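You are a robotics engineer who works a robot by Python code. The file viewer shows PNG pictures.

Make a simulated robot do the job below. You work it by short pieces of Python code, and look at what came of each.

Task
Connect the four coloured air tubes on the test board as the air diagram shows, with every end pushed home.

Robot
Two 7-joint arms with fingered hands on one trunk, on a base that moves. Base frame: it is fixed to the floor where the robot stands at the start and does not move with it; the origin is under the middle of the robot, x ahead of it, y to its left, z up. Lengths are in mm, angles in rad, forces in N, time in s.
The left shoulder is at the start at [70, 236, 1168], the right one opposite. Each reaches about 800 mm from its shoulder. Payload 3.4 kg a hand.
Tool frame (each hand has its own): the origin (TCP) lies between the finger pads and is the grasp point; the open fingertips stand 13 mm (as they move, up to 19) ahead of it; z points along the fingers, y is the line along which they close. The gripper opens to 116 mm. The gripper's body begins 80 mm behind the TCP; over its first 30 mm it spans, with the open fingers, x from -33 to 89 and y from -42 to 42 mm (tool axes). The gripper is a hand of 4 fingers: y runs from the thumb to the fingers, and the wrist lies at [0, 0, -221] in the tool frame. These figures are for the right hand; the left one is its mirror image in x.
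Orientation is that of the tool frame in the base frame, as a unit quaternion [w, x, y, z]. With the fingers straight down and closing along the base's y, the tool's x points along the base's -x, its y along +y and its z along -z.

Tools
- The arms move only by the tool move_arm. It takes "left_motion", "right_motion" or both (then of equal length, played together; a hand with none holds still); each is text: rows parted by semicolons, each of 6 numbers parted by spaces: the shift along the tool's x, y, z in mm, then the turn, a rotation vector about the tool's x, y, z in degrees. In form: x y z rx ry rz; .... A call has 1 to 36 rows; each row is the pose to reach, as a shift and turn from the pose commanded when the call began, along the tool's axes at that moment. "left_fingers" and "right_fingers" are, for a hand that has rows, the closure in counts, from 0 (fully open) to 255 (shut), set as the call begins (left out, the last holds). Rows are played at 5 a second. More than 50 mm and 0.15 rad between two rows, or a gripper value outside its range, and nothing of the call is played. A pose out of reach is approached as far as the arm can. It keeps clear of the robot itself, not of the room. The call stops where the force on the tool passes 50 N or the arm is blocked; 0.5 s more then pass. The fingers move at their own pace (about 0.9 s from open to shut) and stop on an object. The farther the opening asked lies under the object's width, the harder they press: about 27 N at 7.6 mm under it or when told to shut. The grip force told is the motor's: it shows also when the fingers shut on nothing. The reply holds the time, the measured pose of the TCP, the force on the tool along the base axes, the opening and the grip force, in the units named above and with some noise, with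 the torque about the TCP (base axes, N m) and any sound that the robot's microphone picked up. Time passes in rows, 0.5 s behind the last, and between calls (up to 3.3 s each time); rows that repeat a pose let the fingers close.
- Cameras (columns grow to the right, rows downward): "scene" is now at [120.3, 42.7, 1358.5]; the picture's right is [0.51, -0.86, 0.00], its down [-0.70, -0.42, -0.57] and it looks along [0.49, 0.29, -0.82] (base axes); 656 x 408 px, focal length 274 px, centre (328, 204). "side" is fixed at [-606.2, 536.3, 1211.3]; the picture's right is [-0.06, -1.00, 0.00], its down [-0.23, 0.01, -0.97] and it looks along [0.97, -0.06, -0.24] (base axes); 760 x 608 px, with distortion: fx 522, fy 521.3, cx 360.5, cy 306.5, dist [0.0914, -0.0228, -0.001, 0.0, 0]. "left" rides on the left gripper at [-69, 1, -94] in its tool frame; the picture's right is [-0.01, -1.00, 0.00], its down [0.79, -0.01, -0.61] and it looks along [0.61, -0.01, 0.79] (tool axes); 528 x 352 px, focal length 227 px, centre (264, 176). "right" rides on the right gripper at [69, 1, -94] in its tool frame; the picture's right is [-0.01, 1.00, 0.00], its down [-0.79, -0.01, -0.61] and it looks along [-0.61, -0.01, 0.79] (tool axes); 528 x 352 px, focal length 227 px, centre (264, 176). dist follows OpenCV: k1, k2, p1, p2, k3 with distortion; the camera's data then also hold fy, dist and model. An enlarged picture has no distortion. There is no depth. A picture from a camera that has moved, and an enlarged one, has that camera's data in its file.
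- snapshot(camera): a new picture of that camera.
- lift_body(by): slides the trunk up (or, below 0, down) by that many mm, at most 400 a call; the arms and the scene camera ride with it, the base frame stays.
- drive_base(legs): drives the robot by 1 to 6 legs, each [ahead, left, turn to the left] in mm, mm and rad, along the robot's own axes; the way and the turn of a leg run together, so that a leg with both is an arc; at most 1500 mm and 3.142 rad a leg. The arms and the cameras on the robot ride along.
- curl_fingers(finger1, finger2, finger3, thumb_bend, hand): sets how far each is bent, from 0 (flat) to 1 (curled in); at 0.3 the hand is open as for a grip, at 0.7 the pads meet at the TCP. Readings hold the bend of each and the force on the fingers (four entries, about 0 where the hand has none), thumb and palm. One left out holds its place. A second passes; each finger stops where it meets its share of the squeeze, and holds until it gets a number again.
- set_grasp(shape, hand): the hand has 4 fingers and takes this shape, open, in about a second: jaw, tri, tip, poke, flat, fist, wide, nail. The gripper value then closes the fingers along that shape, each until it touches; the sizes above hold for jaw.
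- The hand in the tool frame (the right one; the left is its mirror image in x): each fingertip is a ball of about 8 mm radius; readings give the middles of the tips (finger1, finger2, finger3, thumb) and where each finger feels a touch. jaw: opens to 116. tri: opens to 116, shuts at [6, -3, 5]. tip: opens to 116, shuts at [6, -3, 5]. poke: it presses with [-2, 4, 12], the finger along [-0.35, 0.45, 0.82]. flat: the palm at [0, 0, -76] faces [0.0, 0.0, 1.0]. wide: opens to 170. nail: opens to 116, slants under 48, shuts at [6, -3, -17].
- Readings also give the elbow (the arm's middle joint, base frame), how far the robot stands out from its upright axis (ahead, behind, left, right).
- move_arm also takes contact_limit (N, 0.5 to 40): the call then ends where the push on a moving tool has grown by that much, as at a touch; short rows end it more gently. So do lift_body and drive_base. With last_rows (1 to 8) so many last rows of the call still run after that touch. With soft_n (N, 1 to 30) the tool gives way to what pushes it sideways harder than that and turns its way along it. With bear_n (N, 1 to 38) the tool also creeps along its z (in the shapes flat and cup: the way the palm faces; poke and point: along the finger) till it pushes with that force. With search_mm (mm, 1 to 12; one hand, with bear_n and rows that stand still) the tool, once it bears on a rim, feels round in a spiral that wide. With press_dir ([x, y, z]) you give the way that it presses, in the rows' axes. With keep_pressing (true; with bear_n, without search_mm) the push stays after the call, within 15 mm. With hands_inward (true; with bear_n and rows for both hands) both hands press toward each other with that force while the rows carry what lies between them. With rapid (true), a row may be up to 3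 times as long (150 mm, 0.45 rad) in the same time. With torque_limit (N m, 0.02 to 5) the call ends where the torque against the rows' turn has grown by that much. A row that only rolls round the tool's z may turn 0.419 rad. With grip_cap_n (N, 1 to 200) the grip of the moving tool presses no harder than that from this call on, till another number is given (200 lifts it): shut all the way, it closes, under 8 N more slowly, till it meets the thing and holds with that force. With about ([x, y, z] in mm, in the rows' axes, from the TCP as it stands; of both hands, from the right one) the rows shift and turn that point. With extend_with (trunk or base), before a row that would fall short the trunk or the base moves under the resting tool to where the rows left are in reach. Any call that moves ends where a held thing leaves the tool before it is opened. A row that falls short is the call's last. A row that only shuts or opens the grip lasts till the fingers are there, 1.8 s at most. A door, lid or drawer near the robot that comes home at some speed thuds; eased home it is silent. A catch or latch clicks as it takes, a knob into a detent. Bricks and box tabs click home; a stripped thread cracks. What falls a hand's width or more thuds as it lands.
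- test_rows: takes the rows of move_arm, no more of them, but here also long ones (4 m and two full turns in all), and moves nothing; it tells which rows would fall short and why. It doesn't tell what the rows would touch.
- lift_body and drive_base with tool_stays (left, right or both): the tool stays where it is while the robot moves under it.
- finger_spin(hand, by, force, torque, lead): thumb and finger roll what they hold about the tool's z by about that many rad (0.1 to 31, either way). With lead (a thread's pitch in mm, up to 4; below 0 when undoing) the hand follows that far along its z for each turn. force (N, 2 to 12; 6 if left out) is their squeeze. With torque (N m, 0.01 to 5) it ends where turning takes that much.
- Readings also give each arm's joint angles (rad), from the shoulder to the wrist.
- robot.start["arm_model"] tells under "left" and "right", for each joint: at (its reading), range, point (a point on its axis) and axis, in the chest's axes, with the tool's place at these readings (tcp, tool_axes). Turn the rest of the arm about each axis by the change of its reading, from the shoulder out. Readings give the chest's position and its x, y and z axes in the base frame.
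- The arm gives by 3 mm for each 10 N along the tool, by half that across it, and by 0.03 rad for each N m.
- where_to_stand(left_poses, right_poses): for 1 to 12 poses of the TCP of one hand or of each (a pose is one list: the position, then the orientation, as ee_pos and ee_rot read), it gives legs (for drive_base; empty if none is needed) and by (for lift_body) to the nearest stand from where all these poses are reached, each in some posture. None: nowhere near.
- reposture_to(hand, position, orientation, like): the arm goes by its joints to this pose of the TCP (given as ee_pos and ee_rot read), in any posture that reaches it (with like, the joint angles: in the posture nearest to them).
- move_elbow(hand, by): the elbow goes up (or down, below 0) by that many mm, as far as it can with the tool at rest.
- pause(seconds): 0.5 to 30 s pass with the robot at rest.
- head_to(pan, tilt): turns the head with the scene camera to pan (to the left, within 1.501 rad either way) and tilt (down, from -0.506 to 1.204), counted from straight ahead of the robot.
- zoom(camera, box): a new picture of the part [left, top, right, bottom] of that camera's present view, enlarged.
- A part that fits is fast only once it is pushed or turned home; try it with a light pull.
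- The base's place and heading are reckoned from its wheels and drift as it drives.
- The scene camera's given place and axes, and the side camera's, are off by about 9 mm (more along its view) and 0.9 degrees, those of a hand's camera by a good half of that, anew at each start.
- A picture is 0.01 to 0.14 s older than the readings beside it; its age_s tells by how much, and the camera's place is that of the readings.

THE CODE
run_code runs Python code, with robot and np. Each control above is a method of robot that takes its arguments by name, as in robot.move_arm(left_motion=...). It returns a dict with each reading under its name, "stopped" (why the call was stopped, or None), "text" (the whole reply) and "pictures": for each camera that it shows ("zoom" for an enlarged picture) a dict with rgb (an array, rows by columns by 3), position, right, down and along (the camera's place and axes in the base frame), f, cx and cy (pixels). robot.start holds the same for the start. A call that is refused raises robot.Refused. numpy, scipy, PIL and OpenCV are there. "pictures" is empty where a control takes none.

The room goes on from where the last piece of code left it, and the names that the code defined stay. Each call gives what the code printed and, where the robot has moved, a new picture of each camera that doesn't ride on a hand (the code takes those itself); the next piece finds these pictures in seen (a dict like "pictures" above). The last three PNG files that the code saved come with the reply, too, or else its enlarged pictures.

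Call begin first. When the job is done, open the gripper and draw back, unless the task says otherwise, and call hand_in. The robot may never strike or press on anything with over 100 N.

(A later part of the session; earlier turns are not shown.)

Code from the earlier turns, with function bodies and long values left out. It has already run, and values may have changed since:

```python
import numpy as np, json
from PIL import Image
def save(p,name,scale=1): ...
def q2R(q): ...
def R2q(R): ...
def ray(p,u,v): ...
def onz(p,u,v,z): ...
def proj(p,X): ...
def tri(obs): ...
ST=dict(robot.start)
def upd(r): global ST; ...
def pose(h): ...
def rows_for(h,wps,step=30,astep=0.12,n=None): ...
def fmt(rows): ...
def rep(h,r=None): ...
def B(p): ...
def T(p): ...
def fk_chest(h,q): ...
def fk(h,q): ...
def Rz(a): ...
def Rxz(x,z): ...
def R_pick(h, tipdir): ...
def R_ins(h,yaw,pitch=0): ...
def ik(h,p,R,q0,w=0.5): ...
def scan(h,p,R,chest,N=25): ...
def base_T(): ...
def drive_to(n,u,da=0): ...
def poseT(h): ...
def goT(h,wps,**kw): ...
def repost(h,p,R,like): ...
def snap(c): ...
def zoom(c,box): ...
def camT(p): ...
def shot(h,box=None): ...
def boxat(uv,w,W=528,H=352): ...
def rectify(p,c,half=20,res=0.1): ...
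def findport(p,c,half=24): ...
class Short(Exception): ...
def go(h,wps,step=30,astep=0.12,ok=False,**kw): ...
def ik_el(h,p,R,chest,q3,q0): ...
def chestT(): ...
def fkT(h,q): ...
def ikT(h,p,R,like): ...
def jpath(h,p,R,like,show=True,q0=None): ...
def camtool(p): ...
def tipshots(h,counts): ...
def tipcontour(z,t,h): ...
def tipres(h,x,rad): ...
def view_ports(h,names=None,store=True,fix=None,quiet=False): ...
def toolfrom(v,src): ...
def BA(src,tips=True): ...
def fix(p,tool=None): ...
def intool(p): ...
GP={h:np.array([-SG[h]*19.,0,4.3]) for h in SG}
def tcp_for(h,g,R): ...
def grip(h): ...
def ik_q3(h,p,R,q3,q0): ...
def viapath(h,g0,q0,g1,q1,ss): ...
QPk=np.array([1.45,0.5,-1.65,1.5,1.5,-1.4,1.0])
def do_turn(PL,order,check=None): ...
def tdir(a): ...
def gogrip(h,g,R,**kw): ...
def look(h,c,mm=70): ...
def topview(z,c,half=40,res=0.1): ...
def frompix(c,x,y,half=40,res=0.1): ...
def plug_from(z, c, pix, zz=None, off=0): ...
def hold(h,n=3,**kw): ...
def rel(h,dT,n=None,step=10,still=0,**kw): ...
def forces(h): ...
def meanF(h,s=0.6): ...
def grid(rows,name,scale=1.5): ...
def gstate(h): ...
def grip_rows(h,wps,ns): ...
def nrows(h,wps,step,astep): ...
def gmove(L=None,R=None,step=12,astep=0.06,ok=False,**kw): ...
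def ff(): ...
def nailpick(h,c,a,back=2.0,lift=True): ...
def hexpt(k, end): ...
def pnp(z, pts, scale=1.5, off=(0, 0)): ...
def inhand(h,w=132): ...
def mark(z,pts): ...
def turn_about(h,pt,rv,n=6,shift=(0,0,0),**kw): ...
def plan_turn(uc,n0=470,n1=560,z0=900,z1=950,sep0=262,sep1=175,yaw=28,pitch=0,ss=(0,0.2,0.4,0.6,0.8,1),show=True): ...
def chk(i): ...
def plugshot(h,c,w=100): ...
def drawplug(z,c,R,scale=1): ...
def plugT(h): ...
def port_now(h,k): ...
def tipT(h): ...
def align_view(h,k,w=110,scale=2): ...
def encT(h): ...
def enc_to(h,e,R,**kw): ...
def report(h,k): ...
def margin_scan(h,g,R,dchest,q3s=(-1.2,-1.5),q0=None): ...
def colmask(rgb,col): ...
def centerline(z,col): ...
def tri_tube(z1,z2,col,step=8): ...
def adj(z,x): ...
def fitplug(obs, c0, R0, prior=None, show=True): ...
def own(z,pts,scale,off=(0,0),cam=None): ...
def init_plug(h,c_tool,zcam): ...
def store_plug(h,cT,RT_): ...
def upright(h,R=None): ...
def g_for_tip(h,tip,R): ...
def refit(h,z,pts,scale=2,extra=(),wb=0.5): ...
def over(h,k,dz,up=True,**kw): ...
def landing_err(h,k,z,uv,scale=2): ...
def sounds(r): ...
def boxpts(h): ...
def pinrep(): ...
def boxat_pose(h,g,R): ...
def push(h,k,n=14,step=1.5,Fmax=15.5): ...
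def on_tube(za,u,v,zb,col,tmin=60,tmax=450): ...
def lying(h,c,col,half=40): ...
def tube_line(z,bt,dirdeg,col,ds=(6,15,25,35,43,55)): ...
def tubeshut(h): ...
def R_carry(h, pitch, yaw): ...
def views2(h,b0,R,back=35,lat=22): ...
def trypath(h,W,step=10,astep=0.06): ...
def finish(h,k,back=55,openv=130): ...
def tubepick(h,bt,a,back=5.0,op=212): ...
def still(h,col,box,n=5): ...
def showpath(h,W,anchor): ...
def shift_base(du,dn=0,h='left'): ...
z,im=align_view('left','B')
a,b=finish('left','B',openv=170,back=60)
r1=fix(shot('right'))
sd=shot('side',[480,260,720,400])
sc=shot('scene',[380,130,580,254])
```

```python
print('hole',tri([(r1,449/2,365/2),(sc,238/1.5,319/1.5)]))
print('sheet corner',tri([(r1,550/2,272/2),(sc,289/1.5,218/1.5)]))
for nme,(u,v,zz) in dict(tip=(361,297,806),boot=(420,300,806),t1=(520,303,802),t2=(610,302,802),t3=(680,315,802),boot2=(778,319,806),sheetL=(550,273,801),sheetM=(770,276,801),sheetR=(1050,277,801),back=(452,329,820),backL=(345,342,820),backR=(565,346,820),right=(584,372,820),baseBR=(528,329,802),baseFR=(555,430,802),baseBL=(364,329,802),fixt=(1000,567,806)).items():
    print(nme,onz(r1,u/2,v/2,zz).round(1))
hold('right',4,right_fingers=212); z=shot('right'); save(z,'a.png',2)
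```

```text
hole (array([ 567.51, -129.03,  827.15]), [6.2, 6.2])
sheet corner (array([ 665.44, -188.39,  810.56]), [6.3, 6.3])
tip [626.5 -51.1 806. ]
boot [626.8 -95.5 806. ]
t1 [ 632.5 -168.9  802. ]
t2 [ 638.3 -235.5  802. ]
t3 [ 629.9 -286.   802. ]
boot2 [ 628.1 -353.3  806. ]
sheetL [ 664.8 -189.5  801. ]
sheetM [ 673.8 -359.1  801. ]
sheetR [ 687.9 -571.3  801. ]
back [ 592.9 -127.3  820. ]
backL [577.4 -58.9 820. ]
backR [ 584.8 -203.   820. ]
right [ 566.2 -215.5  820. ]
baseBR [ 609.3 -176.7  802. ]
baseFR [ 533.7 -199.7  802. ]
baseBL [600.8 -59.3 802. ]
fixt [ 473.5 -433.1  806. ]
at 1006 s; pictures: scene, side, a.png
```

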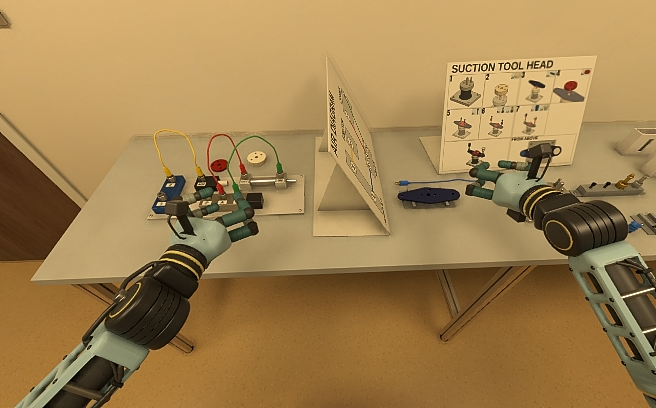

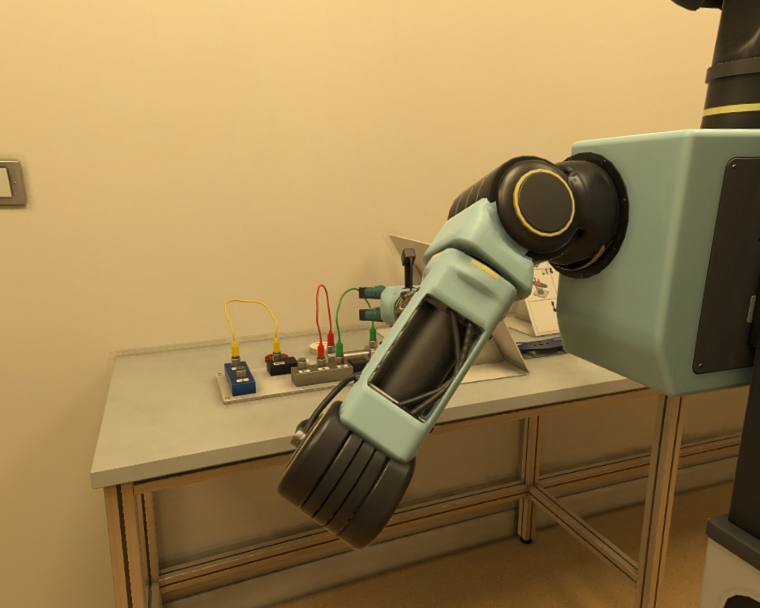

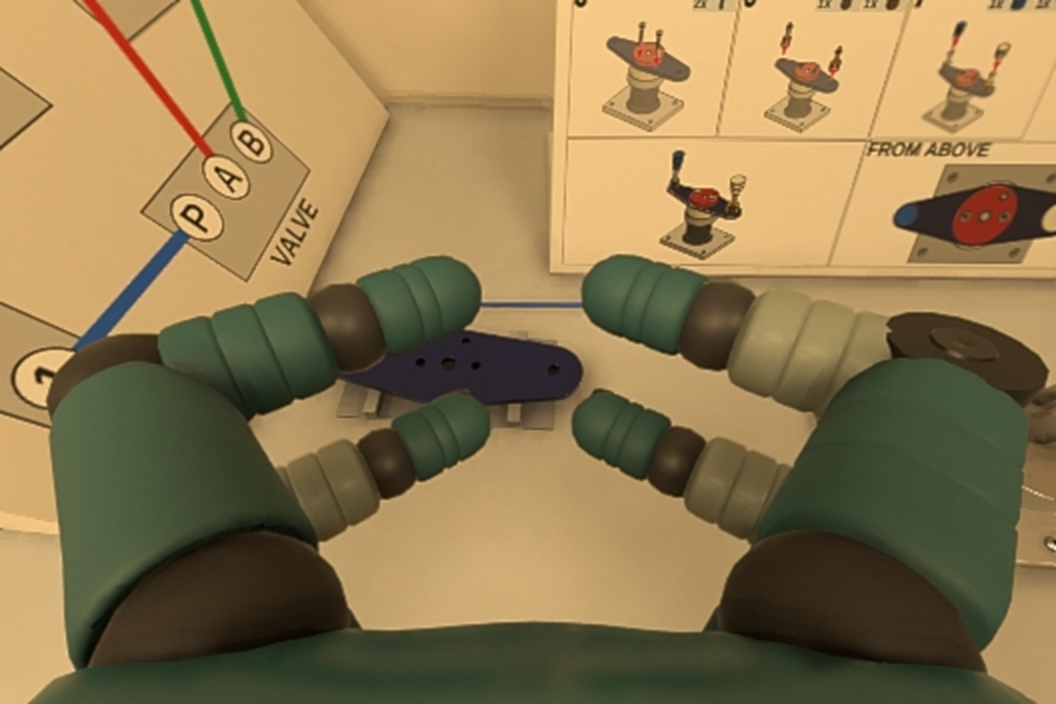

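```python
zt=intool(z)
def onx(p,u,v,x):
    o,d=ray(p,u,v); return o+d*(x-o[0])/d[0]
for nme,(u,v,x) in dict(tip1=(628,297,19),dip1=(718,325,19),pip1top=(965,345,30),pip1out=(1048,378,30),tipT=(438,298,19),dipT=(348,327,19),pipT=(118,400,19),dip2=(677,461,-19),dip3=(386,462,-19)).items():
    print(nme,onx(zt,u/2,v/2,x).round(1))
print(ST['right_fingertips'])
```

```text
tip1 [ 19.   19.1 -19.1]
dip1 [ 19.   33.3 -29.1]
pip1top [ 30.   54.5 -50.2]
pip1out [ 30.   59.  -56.6]
tipT [ 19.  -18.  -18.8]
dipT [ 19.  -32.6 -28.5]
pipT [ 19.  -60.7 -47. ]
dip2 [-19.   33.3 -28.5]
dip3 [-19.  -33.6 -28.1]
[[19.5, 17.6, -18.4], [-19.2, 17.3, -18.1], [-19.9, -18.2, -17.7], [18.7, -17.7, -17.4]]
at 1006 s; pictures: none, as the robot has not moved
```

```python
Wl=[([370,330,1000],R_ins('left',-45,0)),([275,270,1000],R_ins('left',-68,0))]
trypath('left',Wl,step=14)
gmove(L=Wl,step=14); print(ST['left_joint angles'],T(ST['left_elbow']))
gmove(R=[([440,-130,1000],R_ins('right',10,20))],step=12)
drive_to(-69,-200); drive_to(0,-200)
print(grip('left'),grip('right'),chestT()[0],ST['right_joint angles'])
r1=fix(shot('right')); save(r1,'a.png',2)
```

```text
19 every row is in reach
left fingertips at the last pose, as now bent (base frame): [[197.0, 359.0, 1038.0], [197.0, 359.0, 1000.0], [157.0, 326.0, 1000.0], [157.0, 326.0, 1038.0]]
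[-0.887, 1.288, 0.29, 2.44, -0.096, 0.456, 2.59] [ -26.65  652.74 1105.1 ]
base (array([ -66.99, -203.57]), -0.0040000000000000036) None
base (array([  -2.51, -203.54]), -0.009000000000000008) None
[340.64 -84.49 996.93] [ 510.14 -481.56  999.55] [   1.56 -202.32 1170.5 ] [-0.138, 0.684, 0.12, 2.346, 0.515, -0.902, 1.861]
at 1018 s; pictures: scene, side, a.png
```

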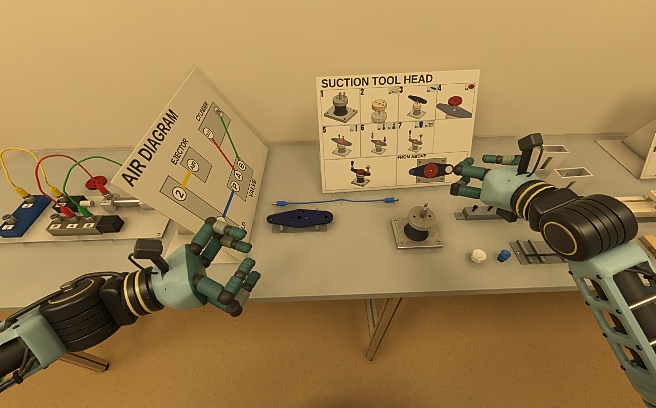

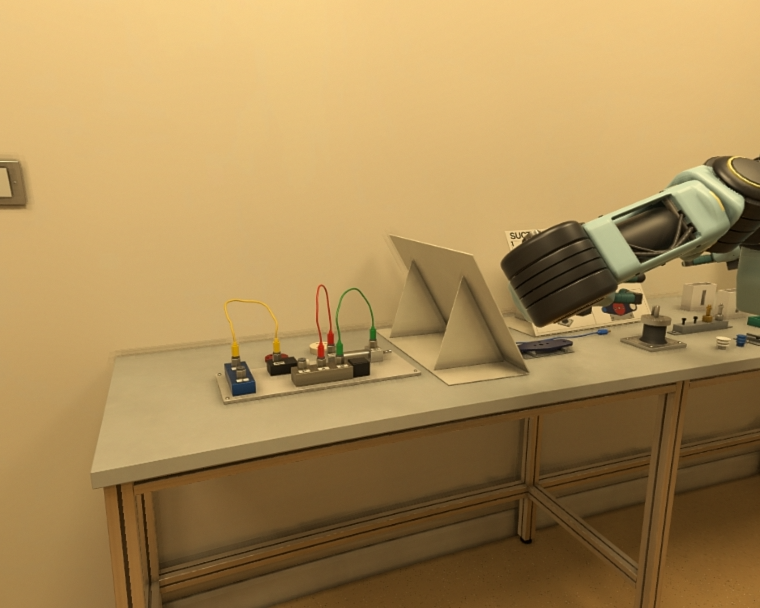

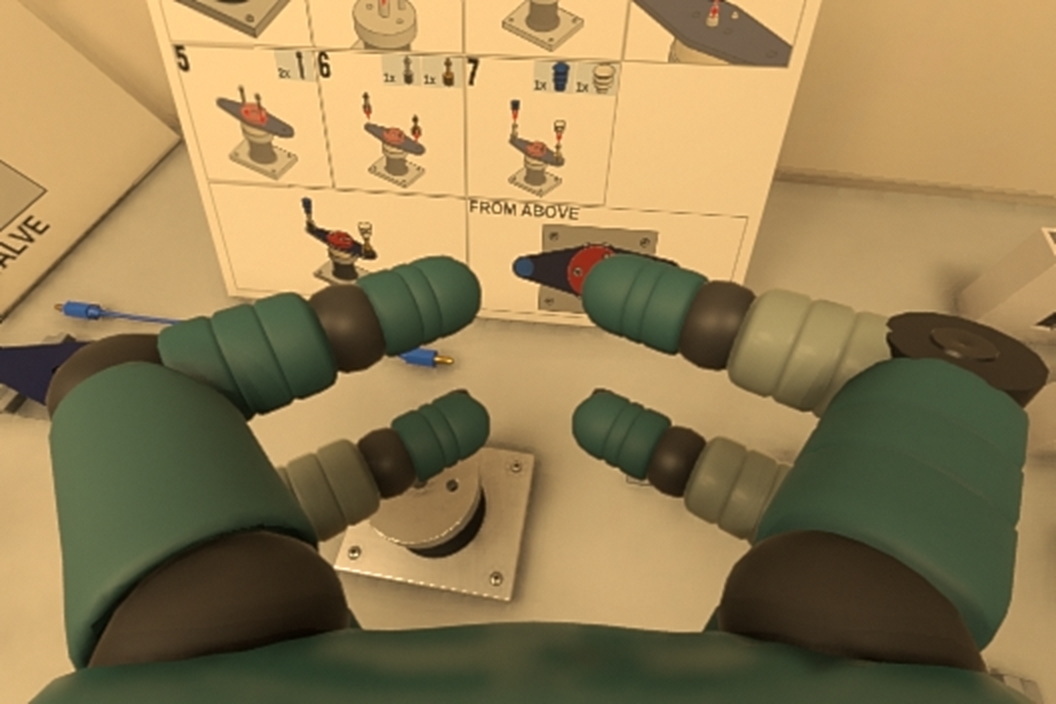

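```python
gmove(R=[([520,-340,990],R_ins('right',5,25))],step=12,right_fingers=0)
r2=fix(shot('right')); save(r2,'a.png',2)
sc=shot('scene',[255,60,495,270]); save(sc,'c.png',1.5)
```

```text
at 1021 s; pictures: scene, side, a.png, c.png
```

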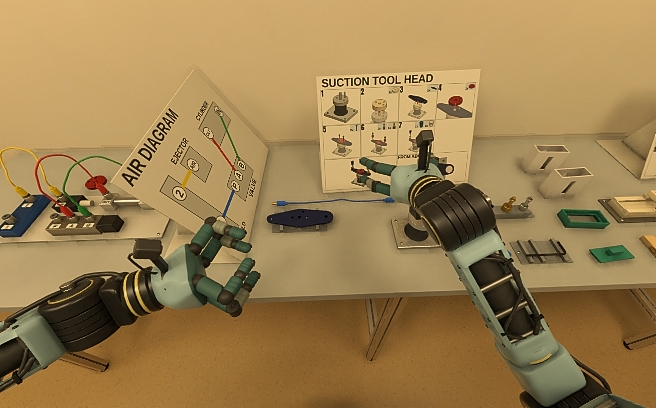

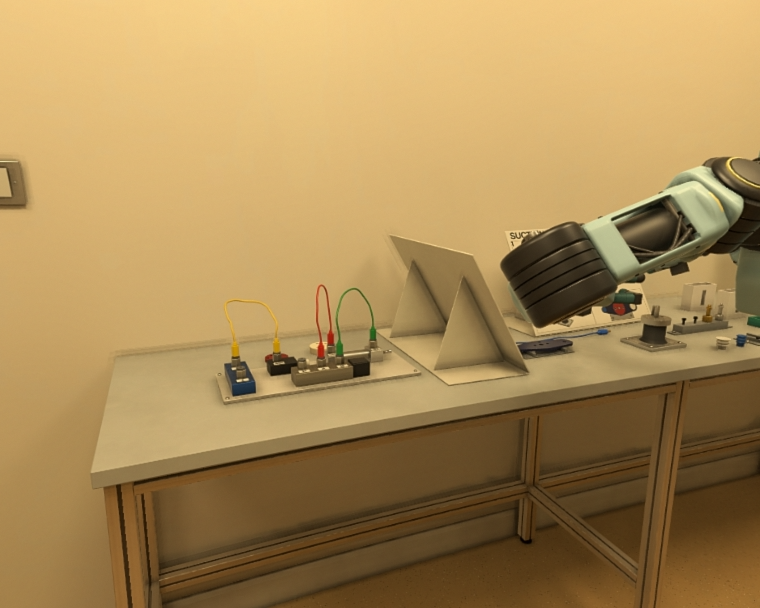

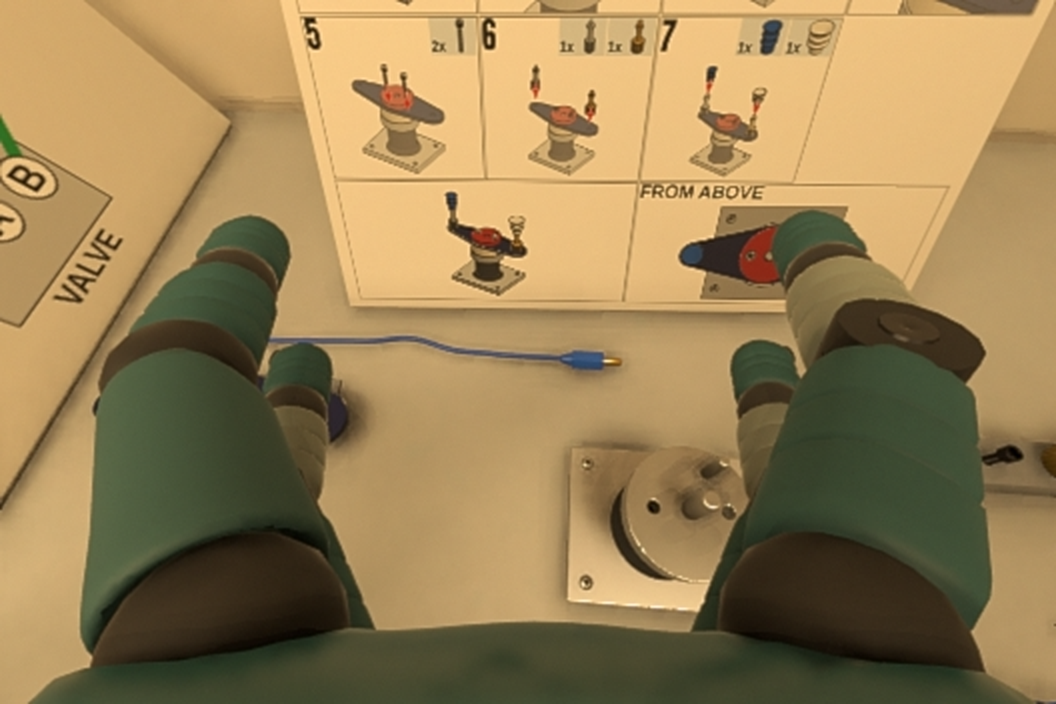

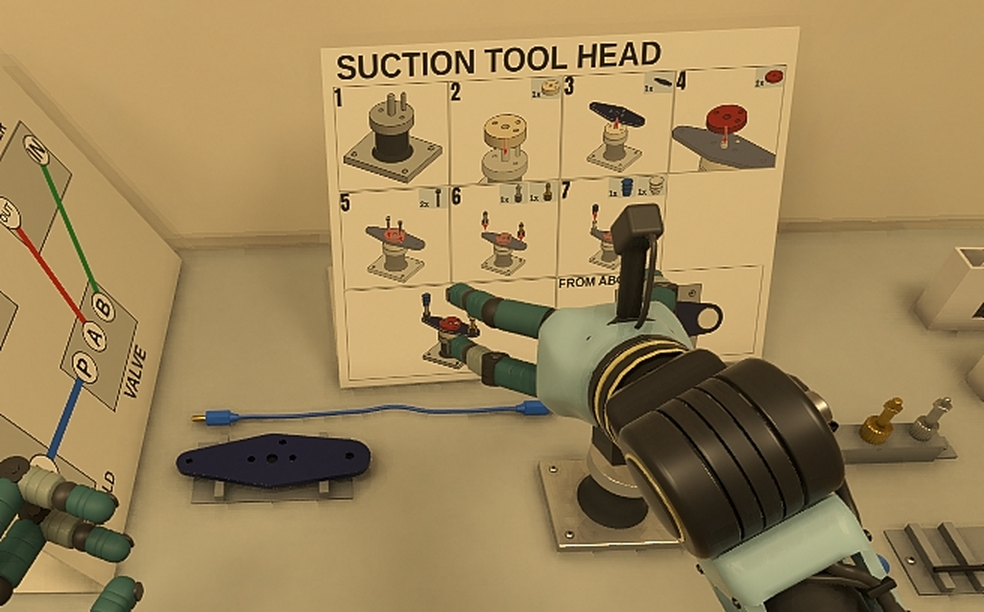

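```python
print('sheet pt 5/6 top',tri([(r1,318/2,50/2),(r2,478/2,16/2)]))
print('sheet pt mid',tri([(r1,467/2,197/2),(r2,638/2,183/2)]))
print('sheet left mid',tri([(r1,211/2,182/2),(r2,338/2,178/2)]))
print('sheet corner',tri([(r1,229/2,295/2),(r2,351/2,306/2)]))
print('tip',tri([(r1,453/2,362/2),(r2,621/2,362/2)]))
print('fix screw',tri([(r1,355/2,552/2),(r2,585/2,582/2)]))
print('flange hole',tri([(r1,452/2,486/2),(r2,730/2,511/2)]))
for nme,(u,v,zz) in dict(tip=(621,362,806.5),boot=(560,358,806.5),t=(500,355,802),t2=(450,348,802),t3=(410,339,802),sheetL=(351,307,801),sheetM=(620,311,801),plateBL=(571,447,806),plateFL=(568,601,806),flL=(625,510,860),flB=(690,447,860),dbR=(349,415,820)).items():
    print(nme,onz(r2,u/2,v/2,zz).round(1))
```

```text
sheet pt 5/6 top (array([ 765.02, -292.59,  959.81]), [0.4, 0.4])
sheet pt mid (array([ 720.87, -396.7 ,  887.52]), [1.2, 1.2])
sheet left mid (array([ 710.08, -198.12,  886.68]), [0.1, 0.1])
sheet corner (array([ 660.99, -191.62,  807.91]), [1.0, 1.0])
tip (array([ 628.78, -398.2 ,  807.11]), [0.6, 0.6])
fix screw (array([ 485.93, -375.47,  810.65]), [1.3, 1.3])
flange hole (array([ 519.99, -437.31,  872.36]), [0.5, 0.5])
tip [ 628.4 -398.2  806.5]
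boot [ 628.2 -354.3  806.5]
t [ 629.6 -310.1  802. ]
t2 [ 632.5 -272.3  802. ]
t3 [ 637.8 -240.9  802. ]
sheetL [ 663.2 -188.4  801. ]
sheetM [ 675.5 -399.   801. ]
plateBL [ 563.5 -364.7  806. ]
plateFL [ 474.3 -366.4  806. ]
flL [ 517.9 -389.6  860. ]
flB [ 553.1 -424.8  860. ]
dbR [ 569.3 -218.9  820. ]
at 1021 s; pictures: none, as the robot has not moved
```

```python
gmove(R=[([520,-330,1040],R_ins('right',5,25))],step=12,right_fingers=225)
r=upd(robot.lift_body(by=-60)); print(chestT()[0])
Rb=R_carry('right',11,-2)
W=[([545,-335,990],R_carry('right',40,5)),([600,-345,930],Rb)]
showpath('right',W,np.zeros(3)); trypath('right',W,step=12,astep=0.07)
print(ik_q3('right',tcp_for('right',[628,-349,804],Rb),Rb,-1.6,QPk))
```

```text
[  -0.23 -201.33 1109.7 ]
[ 527. -333.  985.] [ 0.55  0.37 -0.49  2.22  0.21 -1.57  1.62] 0.0 tether 1191.0
[ 536. -334.  987.] [ 0.75  0.43 -0.59  2.11  0.42 -1.68  1.19] 0.0 tether 1180.0
[ 545. -335.  990.] [ 0.93  0.45 -0.73  1.99  0.55 -1.78  0.78] 0.0 tether 1167.0
[ 563. -338.  970.] [ 0.99  0.37 -0.73  1.77  0.62 -1.83  0.75] 0.0 tether 1161.0
[ 582. -342.  950.] [ 1.06  0.29 -0.73  1.52  0.68 -1.87  0.7 ] 0.0 tether 1155.0
[ 600. -345.  930.] [ 1.15  0.19 -0.73  1.2   0.71 -1.87  0.63] 0.0 tether 1149.0
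32 every row is in reach
right fingertips at the last pose, as now bent (base frame): [[680.0, -104.0, 937.0], [690.0, -141.0, 938.0], [662.0, -149.0, 932.0], [652.0, -112.0, 932.0]]
[ 1.39  0.26 -1.6   0.9   1.35 -1.26  0.71]
at 1024 s; pictures: scene, side
```

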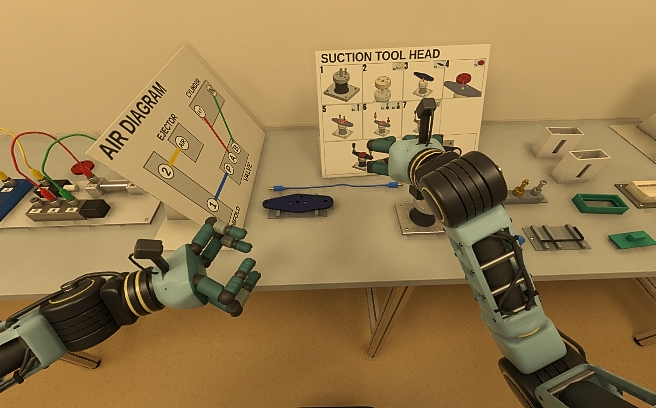

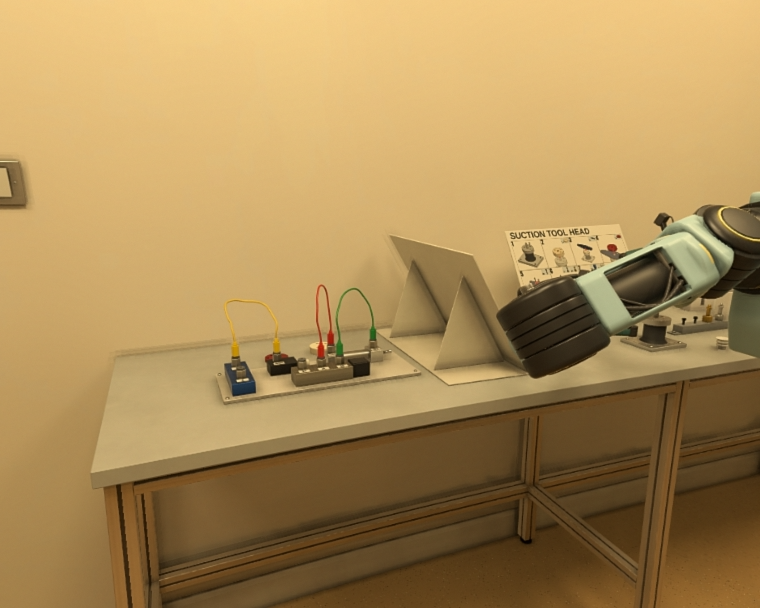

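```python
gmove(R=W,step=12,astep=0.07); r=upd(robot.move_elbow(hand='right',by=70)); print(ST['right_joint angles'],T(ST['right_elbow']))
gmove(R=[([620,-372,865],Rb)],step=10,contact_limit=3); print(ST['right_joint angles'],T(ST['right_elbow']))
z=fix(shot('right')); save(z,'b.png',1.5)
cc=np.array([628.2,-349,806.5]); z2,im=lying('right',cc,'blue'); Image.fromarray(im).save('a.png')
print(tube_line(z2,np.array([628.2,-354.3,806.5]),-90,'blue'))
```

```text
[1.475, 0.387, -1.325, 1.216, 1.265, -1.6, 0.82] [ 329.2  -520.85 1088.8 ]
[1.368, 0.405, -1.346, 1.122, 1.211, -1.471, 0.721] [ 326.43 -522.28 1064.1 ]
[[ 628.5  -348.3   805.78    2.9 ]
 [ 628.8  -339.3   804.7     3.1 ]
 [ 629.1  -329.3   803.5     3.3 ]
 [ 629.51 -319.3   802.3     3.2 ]
 [ 629.86 -311.3   802.      3.  ]]
at 1036 s; pictures: scene, side, b.png, a.png
```

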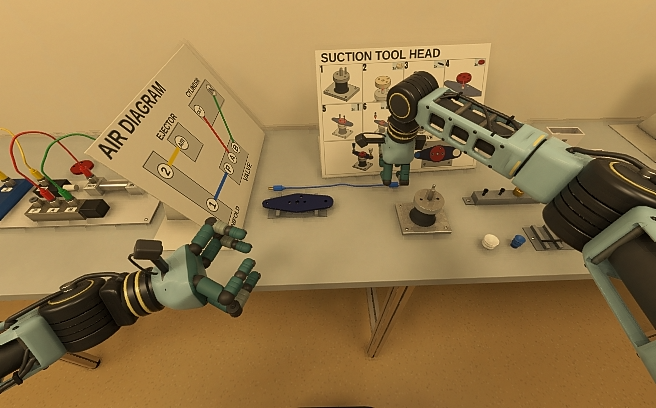

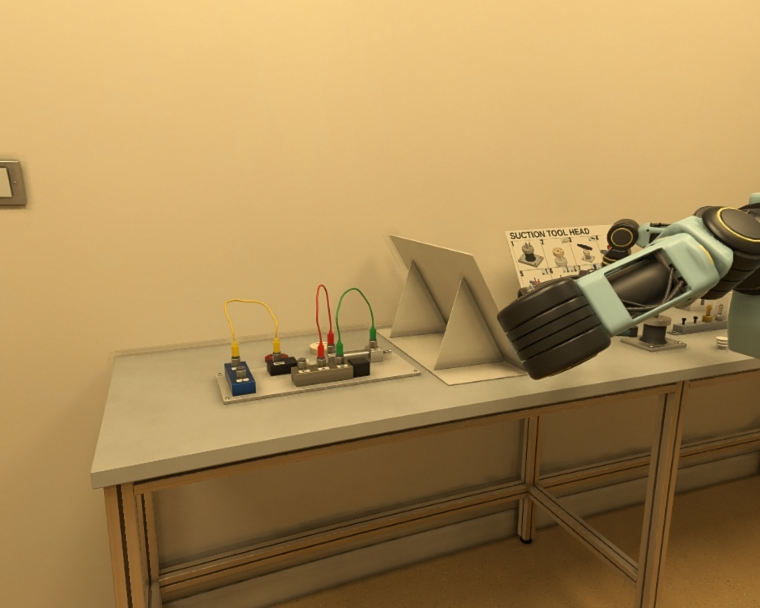

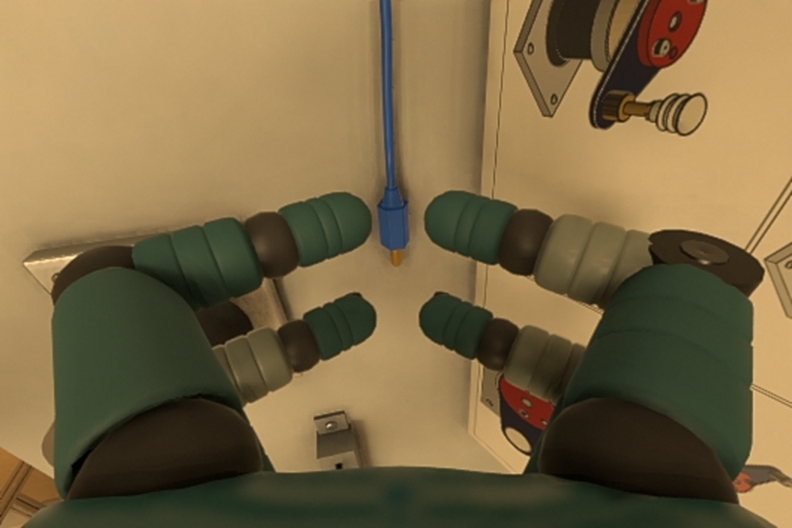

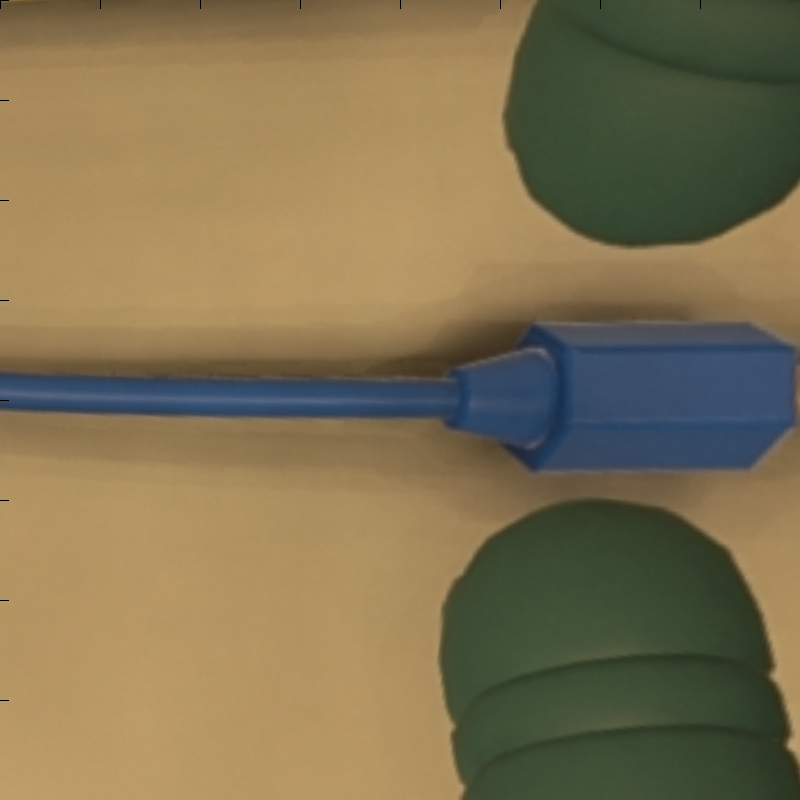

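```python
g=np.array([628.4,-349.2,835.]); gmove(R=[(g,Rb)],step=6,contact_limit=2)
g[2]=814; r=gmove(R=[(g,Rb)],step=3,contact_limit=1.5,ok=True); print(r['stopped'],grip('right'))
a=shot('right')
if not r['stopped']:
    r=rel('right',[0,0,-11],n=15,contact_limit=1.5); print('touch',bool(r['stopped']),grip('right'),meanF('right'),ST['right_moment']); gstate('right')
z=shot('right',[160,120,370,260]); Image.fromarray(mark(z,[GP['right'],GP['right']*[-1,1,1]])).resize((1056,704),Image.LANCZOS).save('a.png')
save(shot('right'),'b.png',1.5); save(shot('side',[540,280,660,376]),'c.png',1)
```

```text
None [ 629.32 -348.94  812.77]
touch True [ 630.37 -349.27  806.17] [ 0.5  -0.17  1.2 ] [-0.02, -0.01, 0.01]
right w 13.7 gf 0.1 [0.0, 0.1, 1.2, 0.0, 0.7, 0.0] [[18.4, 14.9, -17.3], [-18.2, 14.9, -17.8], [-19.7, -15.2, -17.6], [18.9, -14.4, -17.0]] F [ 0.18 -1.74  1.2 ] grip [ 630.3  -348.83  806.17]
at 1044 s; pictures: scene, side, a.png, b.png, c.png
```

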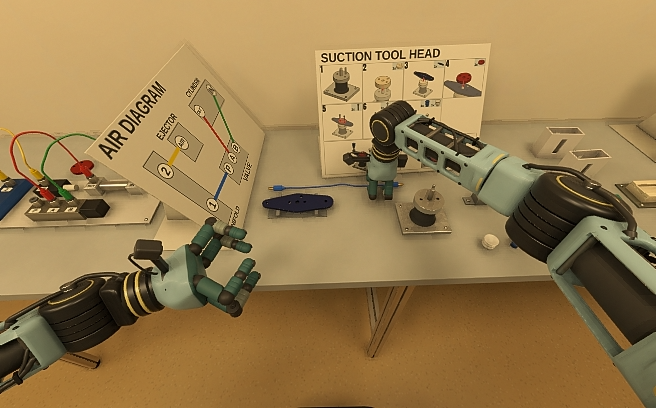

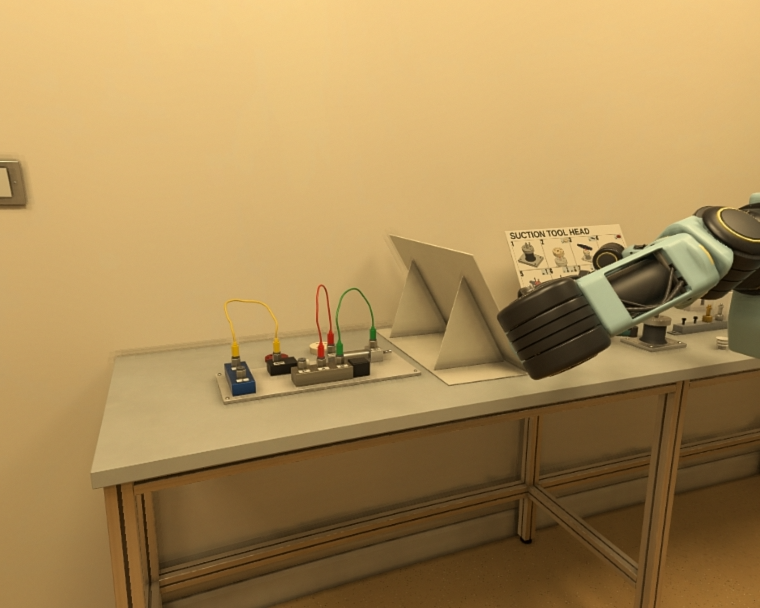

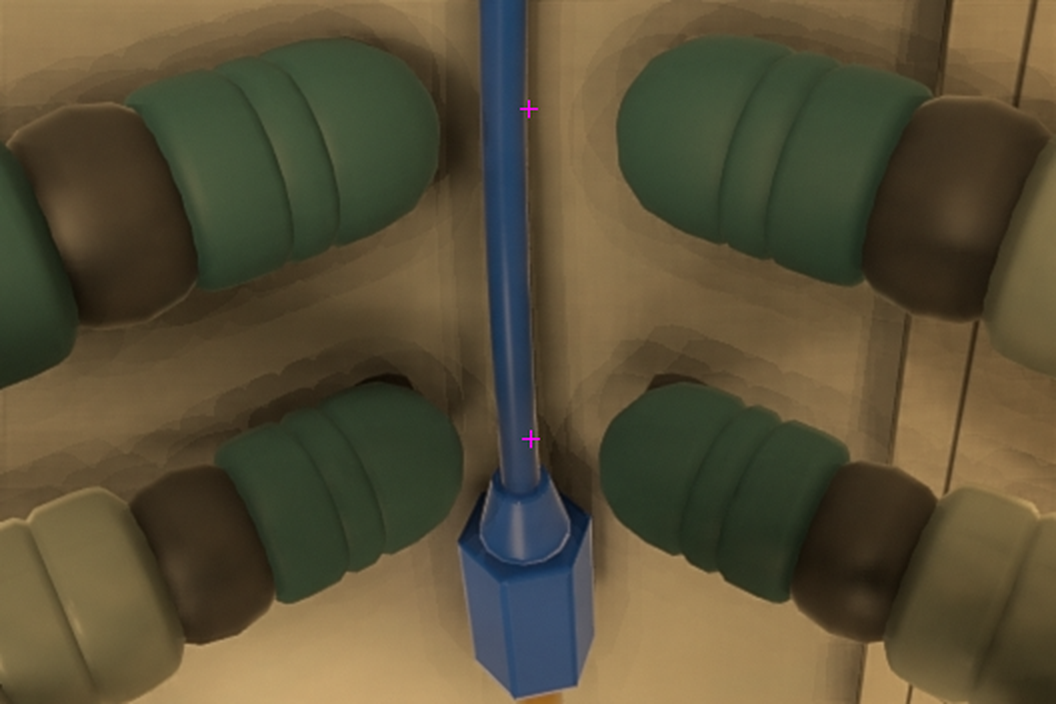

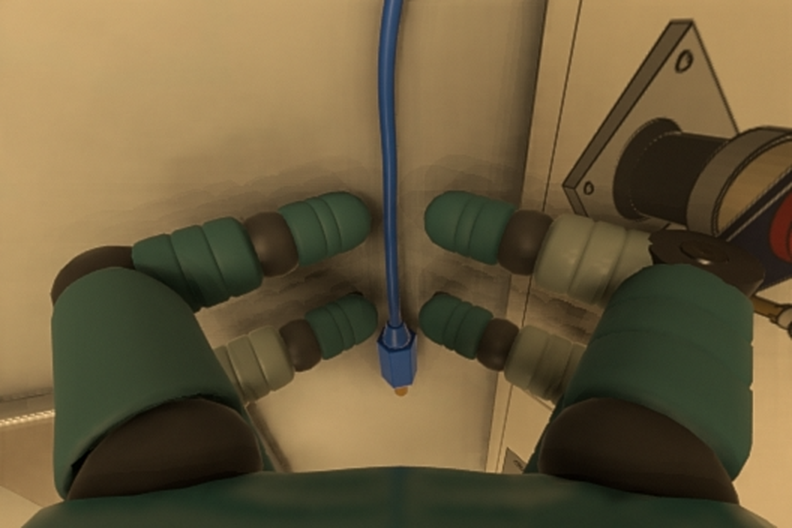

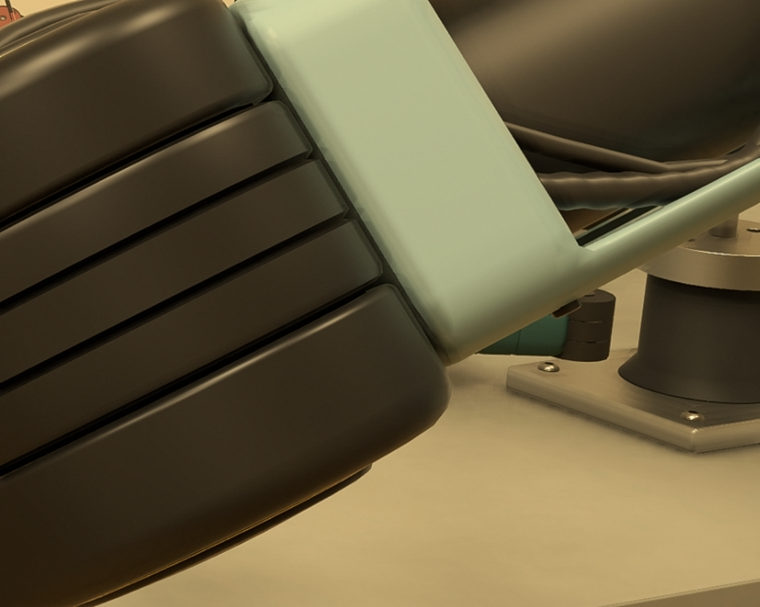

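```python
hold('right',3,bear_n=3.5)
r=hold('right',9,bear_n=3.5,grip_cap_n=5,right_fingers=255); gstate('right'); print(r['stopped'],r.get('right_touch'))
a=shot('right',[160,120,370,260])
r=rel('right',[-3,0,12],n=3,still=2); gstate('right')
b=shot('right',[160,120,370,260]); c_=shot('right'); sc=shot('scene',[345,160,425,210])
grid([[a,b]],'a.png',1.3); save(c_,'b.png',1.3); save(sc,'c.png',1)
```

```text
right w 0.0 gf 4.9 [0.0, 0.0, 1.9, 0.1, 0.1, 0.0] [[19.0, 6.9, -14.9], [-18.8, 6.3, -17.0], [-19.2, -6.8, -16.5], [19.4, -4.9, -16.5]] F [ 0.45 -0.56  2.8 ] grip [ 631.32 -349.58  806.47]
None [None, None, [-20.6, -3.2, -11.0], None]
right w 0.0 gf 3.4 [0.1, 0.0, 0.1, 0.0, 0.0, 0.0] [[19.0, 6.9, -14.9], [-19.1, 7.0, -16.7], [-18.7, -7.1, -15.9], [19.4, -4.9, -16.5]] F [ 0.1  -0.66  0.2 ] grip [ 628.96 -348.42  815.94]
at 1048 s; pictures: scene, side, a.png, b.png, c.png
```

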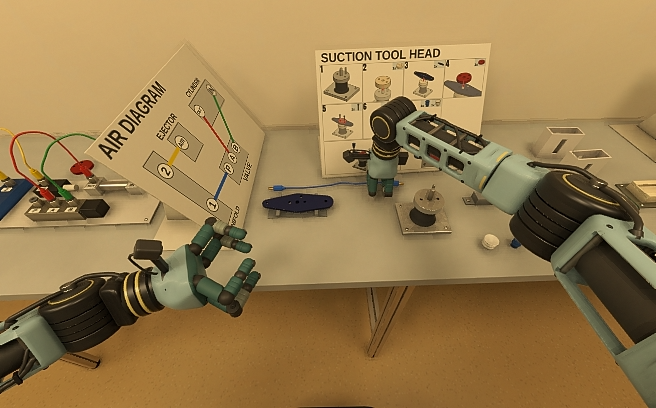

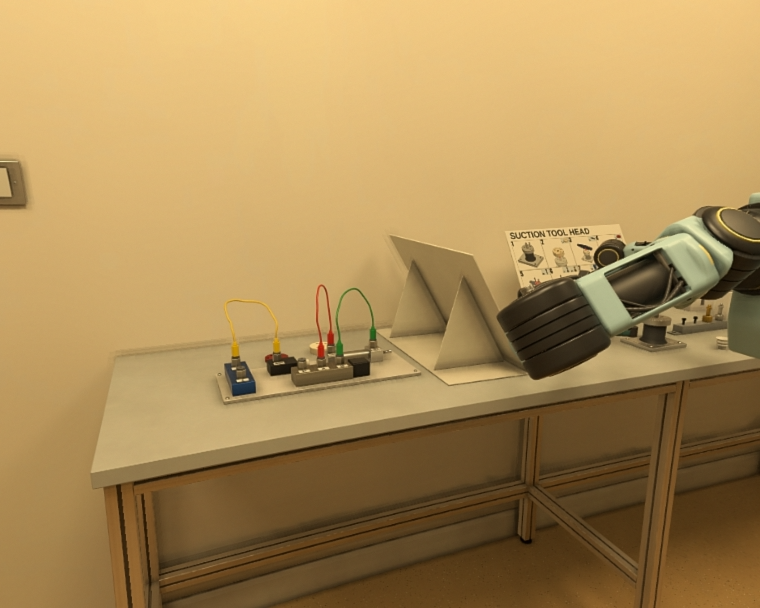

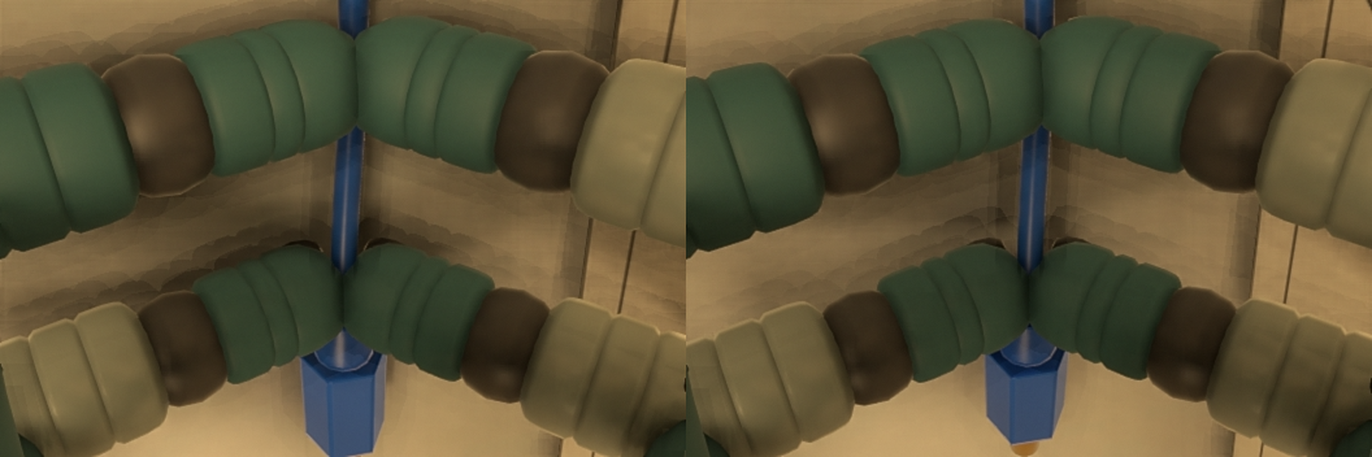

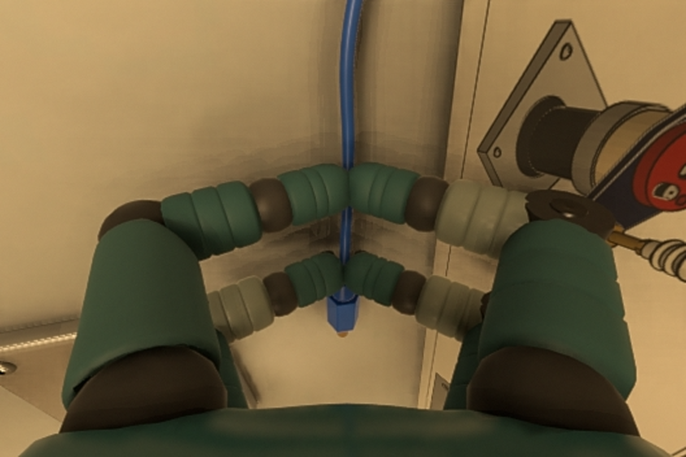

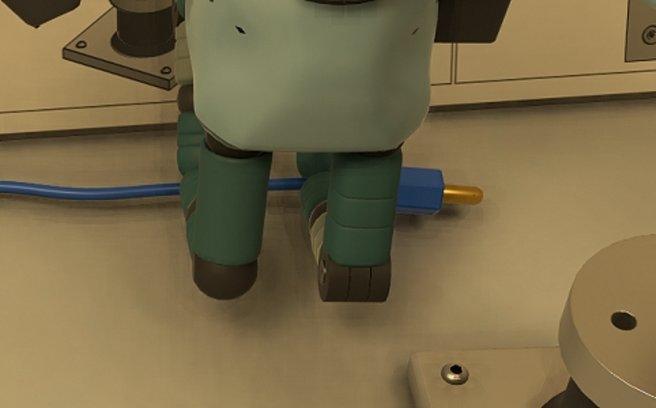

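```python
hold('right',2,right_fingers=255,grip_cap_n=200); gstate('right')
W=[([628,-335,900],R_carry('right',15,0)),([630,-290,990],R_carry('right',28,5))]
W2=[([632,-235,1065],R_carry('right',40,10)),([632,-215,1135],R_carry('right',45,15))]
showpath('right',W+W2,np.array([627,-95,806.]))
gmove(R=W,step=10); print(forces('right')); a=shot('scene',[230,90,440,220])
gmove(R=W2,step=8); print(forces('right'),ST['right_joint angles']); robot.pause(seconds=2); b=shot('scene',[230,90,440,220]); gstate('right')
grid([[a,b]],'a.png',1); save(shot('right'),'b.png',1.2)
```

```text
right w 0.0 gf 11.9 [0.0, 0.1, 0.1, 0.0, 0.0, 0.0] [[18.7, 7.5, -16.2], [-18.7, 5.5, -17.4], [-19.4, -6.2, -16.7], [19.4, -4.9, -16.5]] F [-0.74  0.66 -0.8 ] grip [ 629.09 -348.67  816.14]
[ 629. -344.  844.] [ 1.34  0.3  -1.34  1.01  1.16 -1.41  0.71] 0.0 tether 215.0
[ 628. -340.  872.] [ 1.37  0.31 -1.33  1.07  1.16 -1.45  0.73] 0.0 tether 217.0
[ 628. -335.  900.] [ 1.41  0.32 -1.32  1.11  1.17 -1.49  0.74] 0.0 tether 223.0
[ 629. -320.  930.] [ 1.45  0.33 -1.31  1.19  1.14 -1.49  0.78] 0.0 tether 224.0
[ 629. -305.  960.] [ 1.49  0.33 -1.3   1.26  1.12 -1.49  0.81] 0.0 tether 231.0
[ 630. -290.  990.] [ 1.52  0.33 -1.29  1.3   1.09 -1.49  0.83] 0.0 tether 242.0
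[ 631. -272. 1015.] [ 1.55  0.31 -1.28  1.33  1.06 -1.47  0.85] 0.0 tether 251.0
[ 631. -253. 1040.] [ 1.59  0.28 -1.28  1.34  1.03 -1.46  0.86] 0.0 tether 264.0
[ 632. -235. 1065.] [ 1.62  0.25 -1.27  1.35  1.01 -1.44  0.86] 0.0 tether 279.0
[ 632. -228. 1088.] [ 1.65  0.24 -1.25  1.34  1.02 -1.44  0.84] 0.0 tether 298.0
[ 632. -222. 1112.] [ 1.69  0.22 -1.23  1.32  1.03 -1.43  0.8 ] 0.0 tether 319.0
[ 632. -215. 1135.] [ 1.72  0.21 -1.21  1.29  1.04 -1.43  0.77] 0.0 tether 339.0
[-0.2   1.01  0.7 ]
[ 0.12  0.7  -0.7 ] [1.691, 0.215, -1.178, 1.314, 1.016, -1.442, 0.766]
right w 0.0 gf 12.1 [0.1, 0.0, 0.0, 0.0, 0.1, 0.0] [[18.7, 7.5, -16.2], [-18.5, 5.0, -17.5], [-19.4, -6.2, -16.7], [19.4, -4.9, -16.5]] F [ 0.12  0.7  -0.7 ] grip [ 632.82 -216.25 1137.3 ]
at 1061 s; pictures: scene, side, a.png, b.png
```

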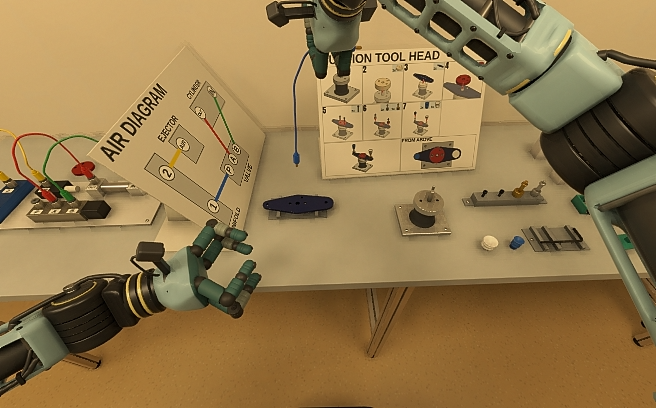

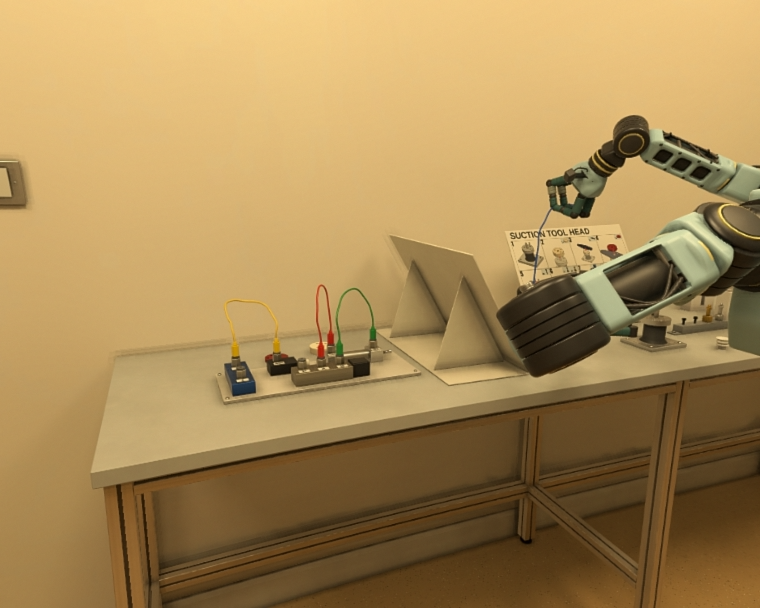

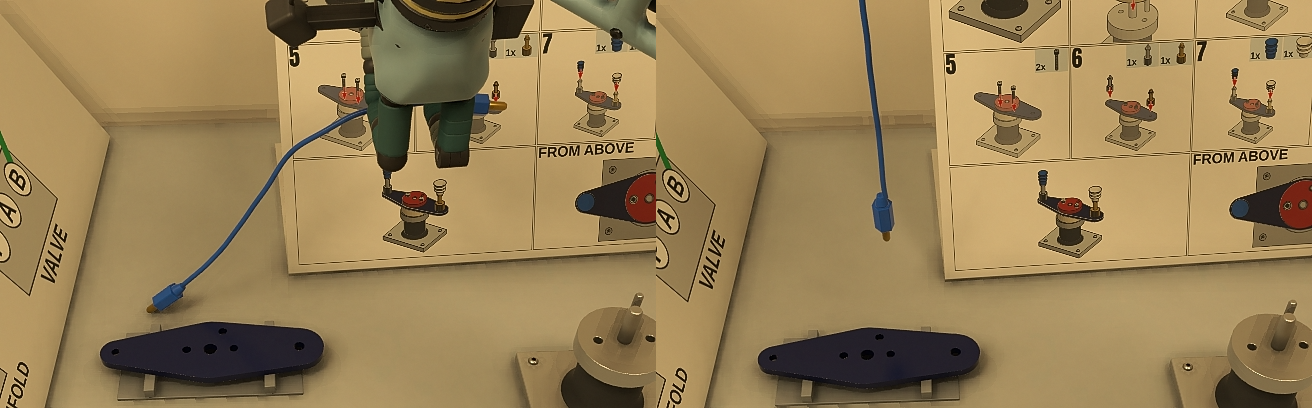

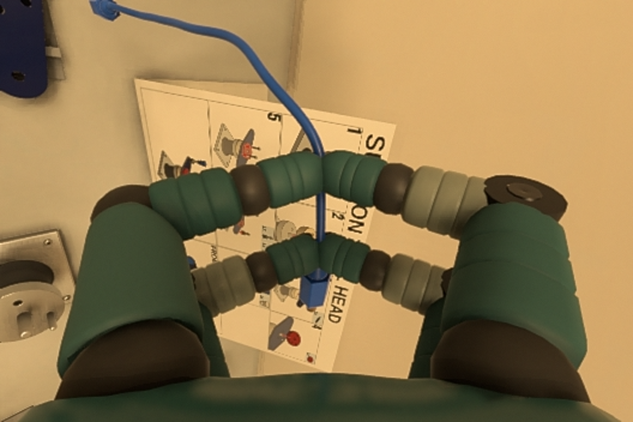

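```python
Rc=poseT('right')[1]
gmove(R=[([525,-235,1125],Rc)],step=5); robot.pause(seconds=1)
r=upd(robot.lift_body(by=50)); print(chestT()[0])
gmove(R=[([525,-235,1135],Rc)],step=5); robot.pause(seconds=2)
drive_to(-165,-203); upd(robot.pause(seconds=4)); print(grip('right'),grip('left'),ST['stands out'])
```

```text
[   1.57 -200.64 1162.8 ]
base (array([-164.39, -196.2 ]), -0.017000000000000015) None
[ 360.07 -238.85 1134.97] [177.14 -84.06 988.32] [555.0, 263.0, 576.0, 397.0]
at 1080 s; pictures: scene, side
```

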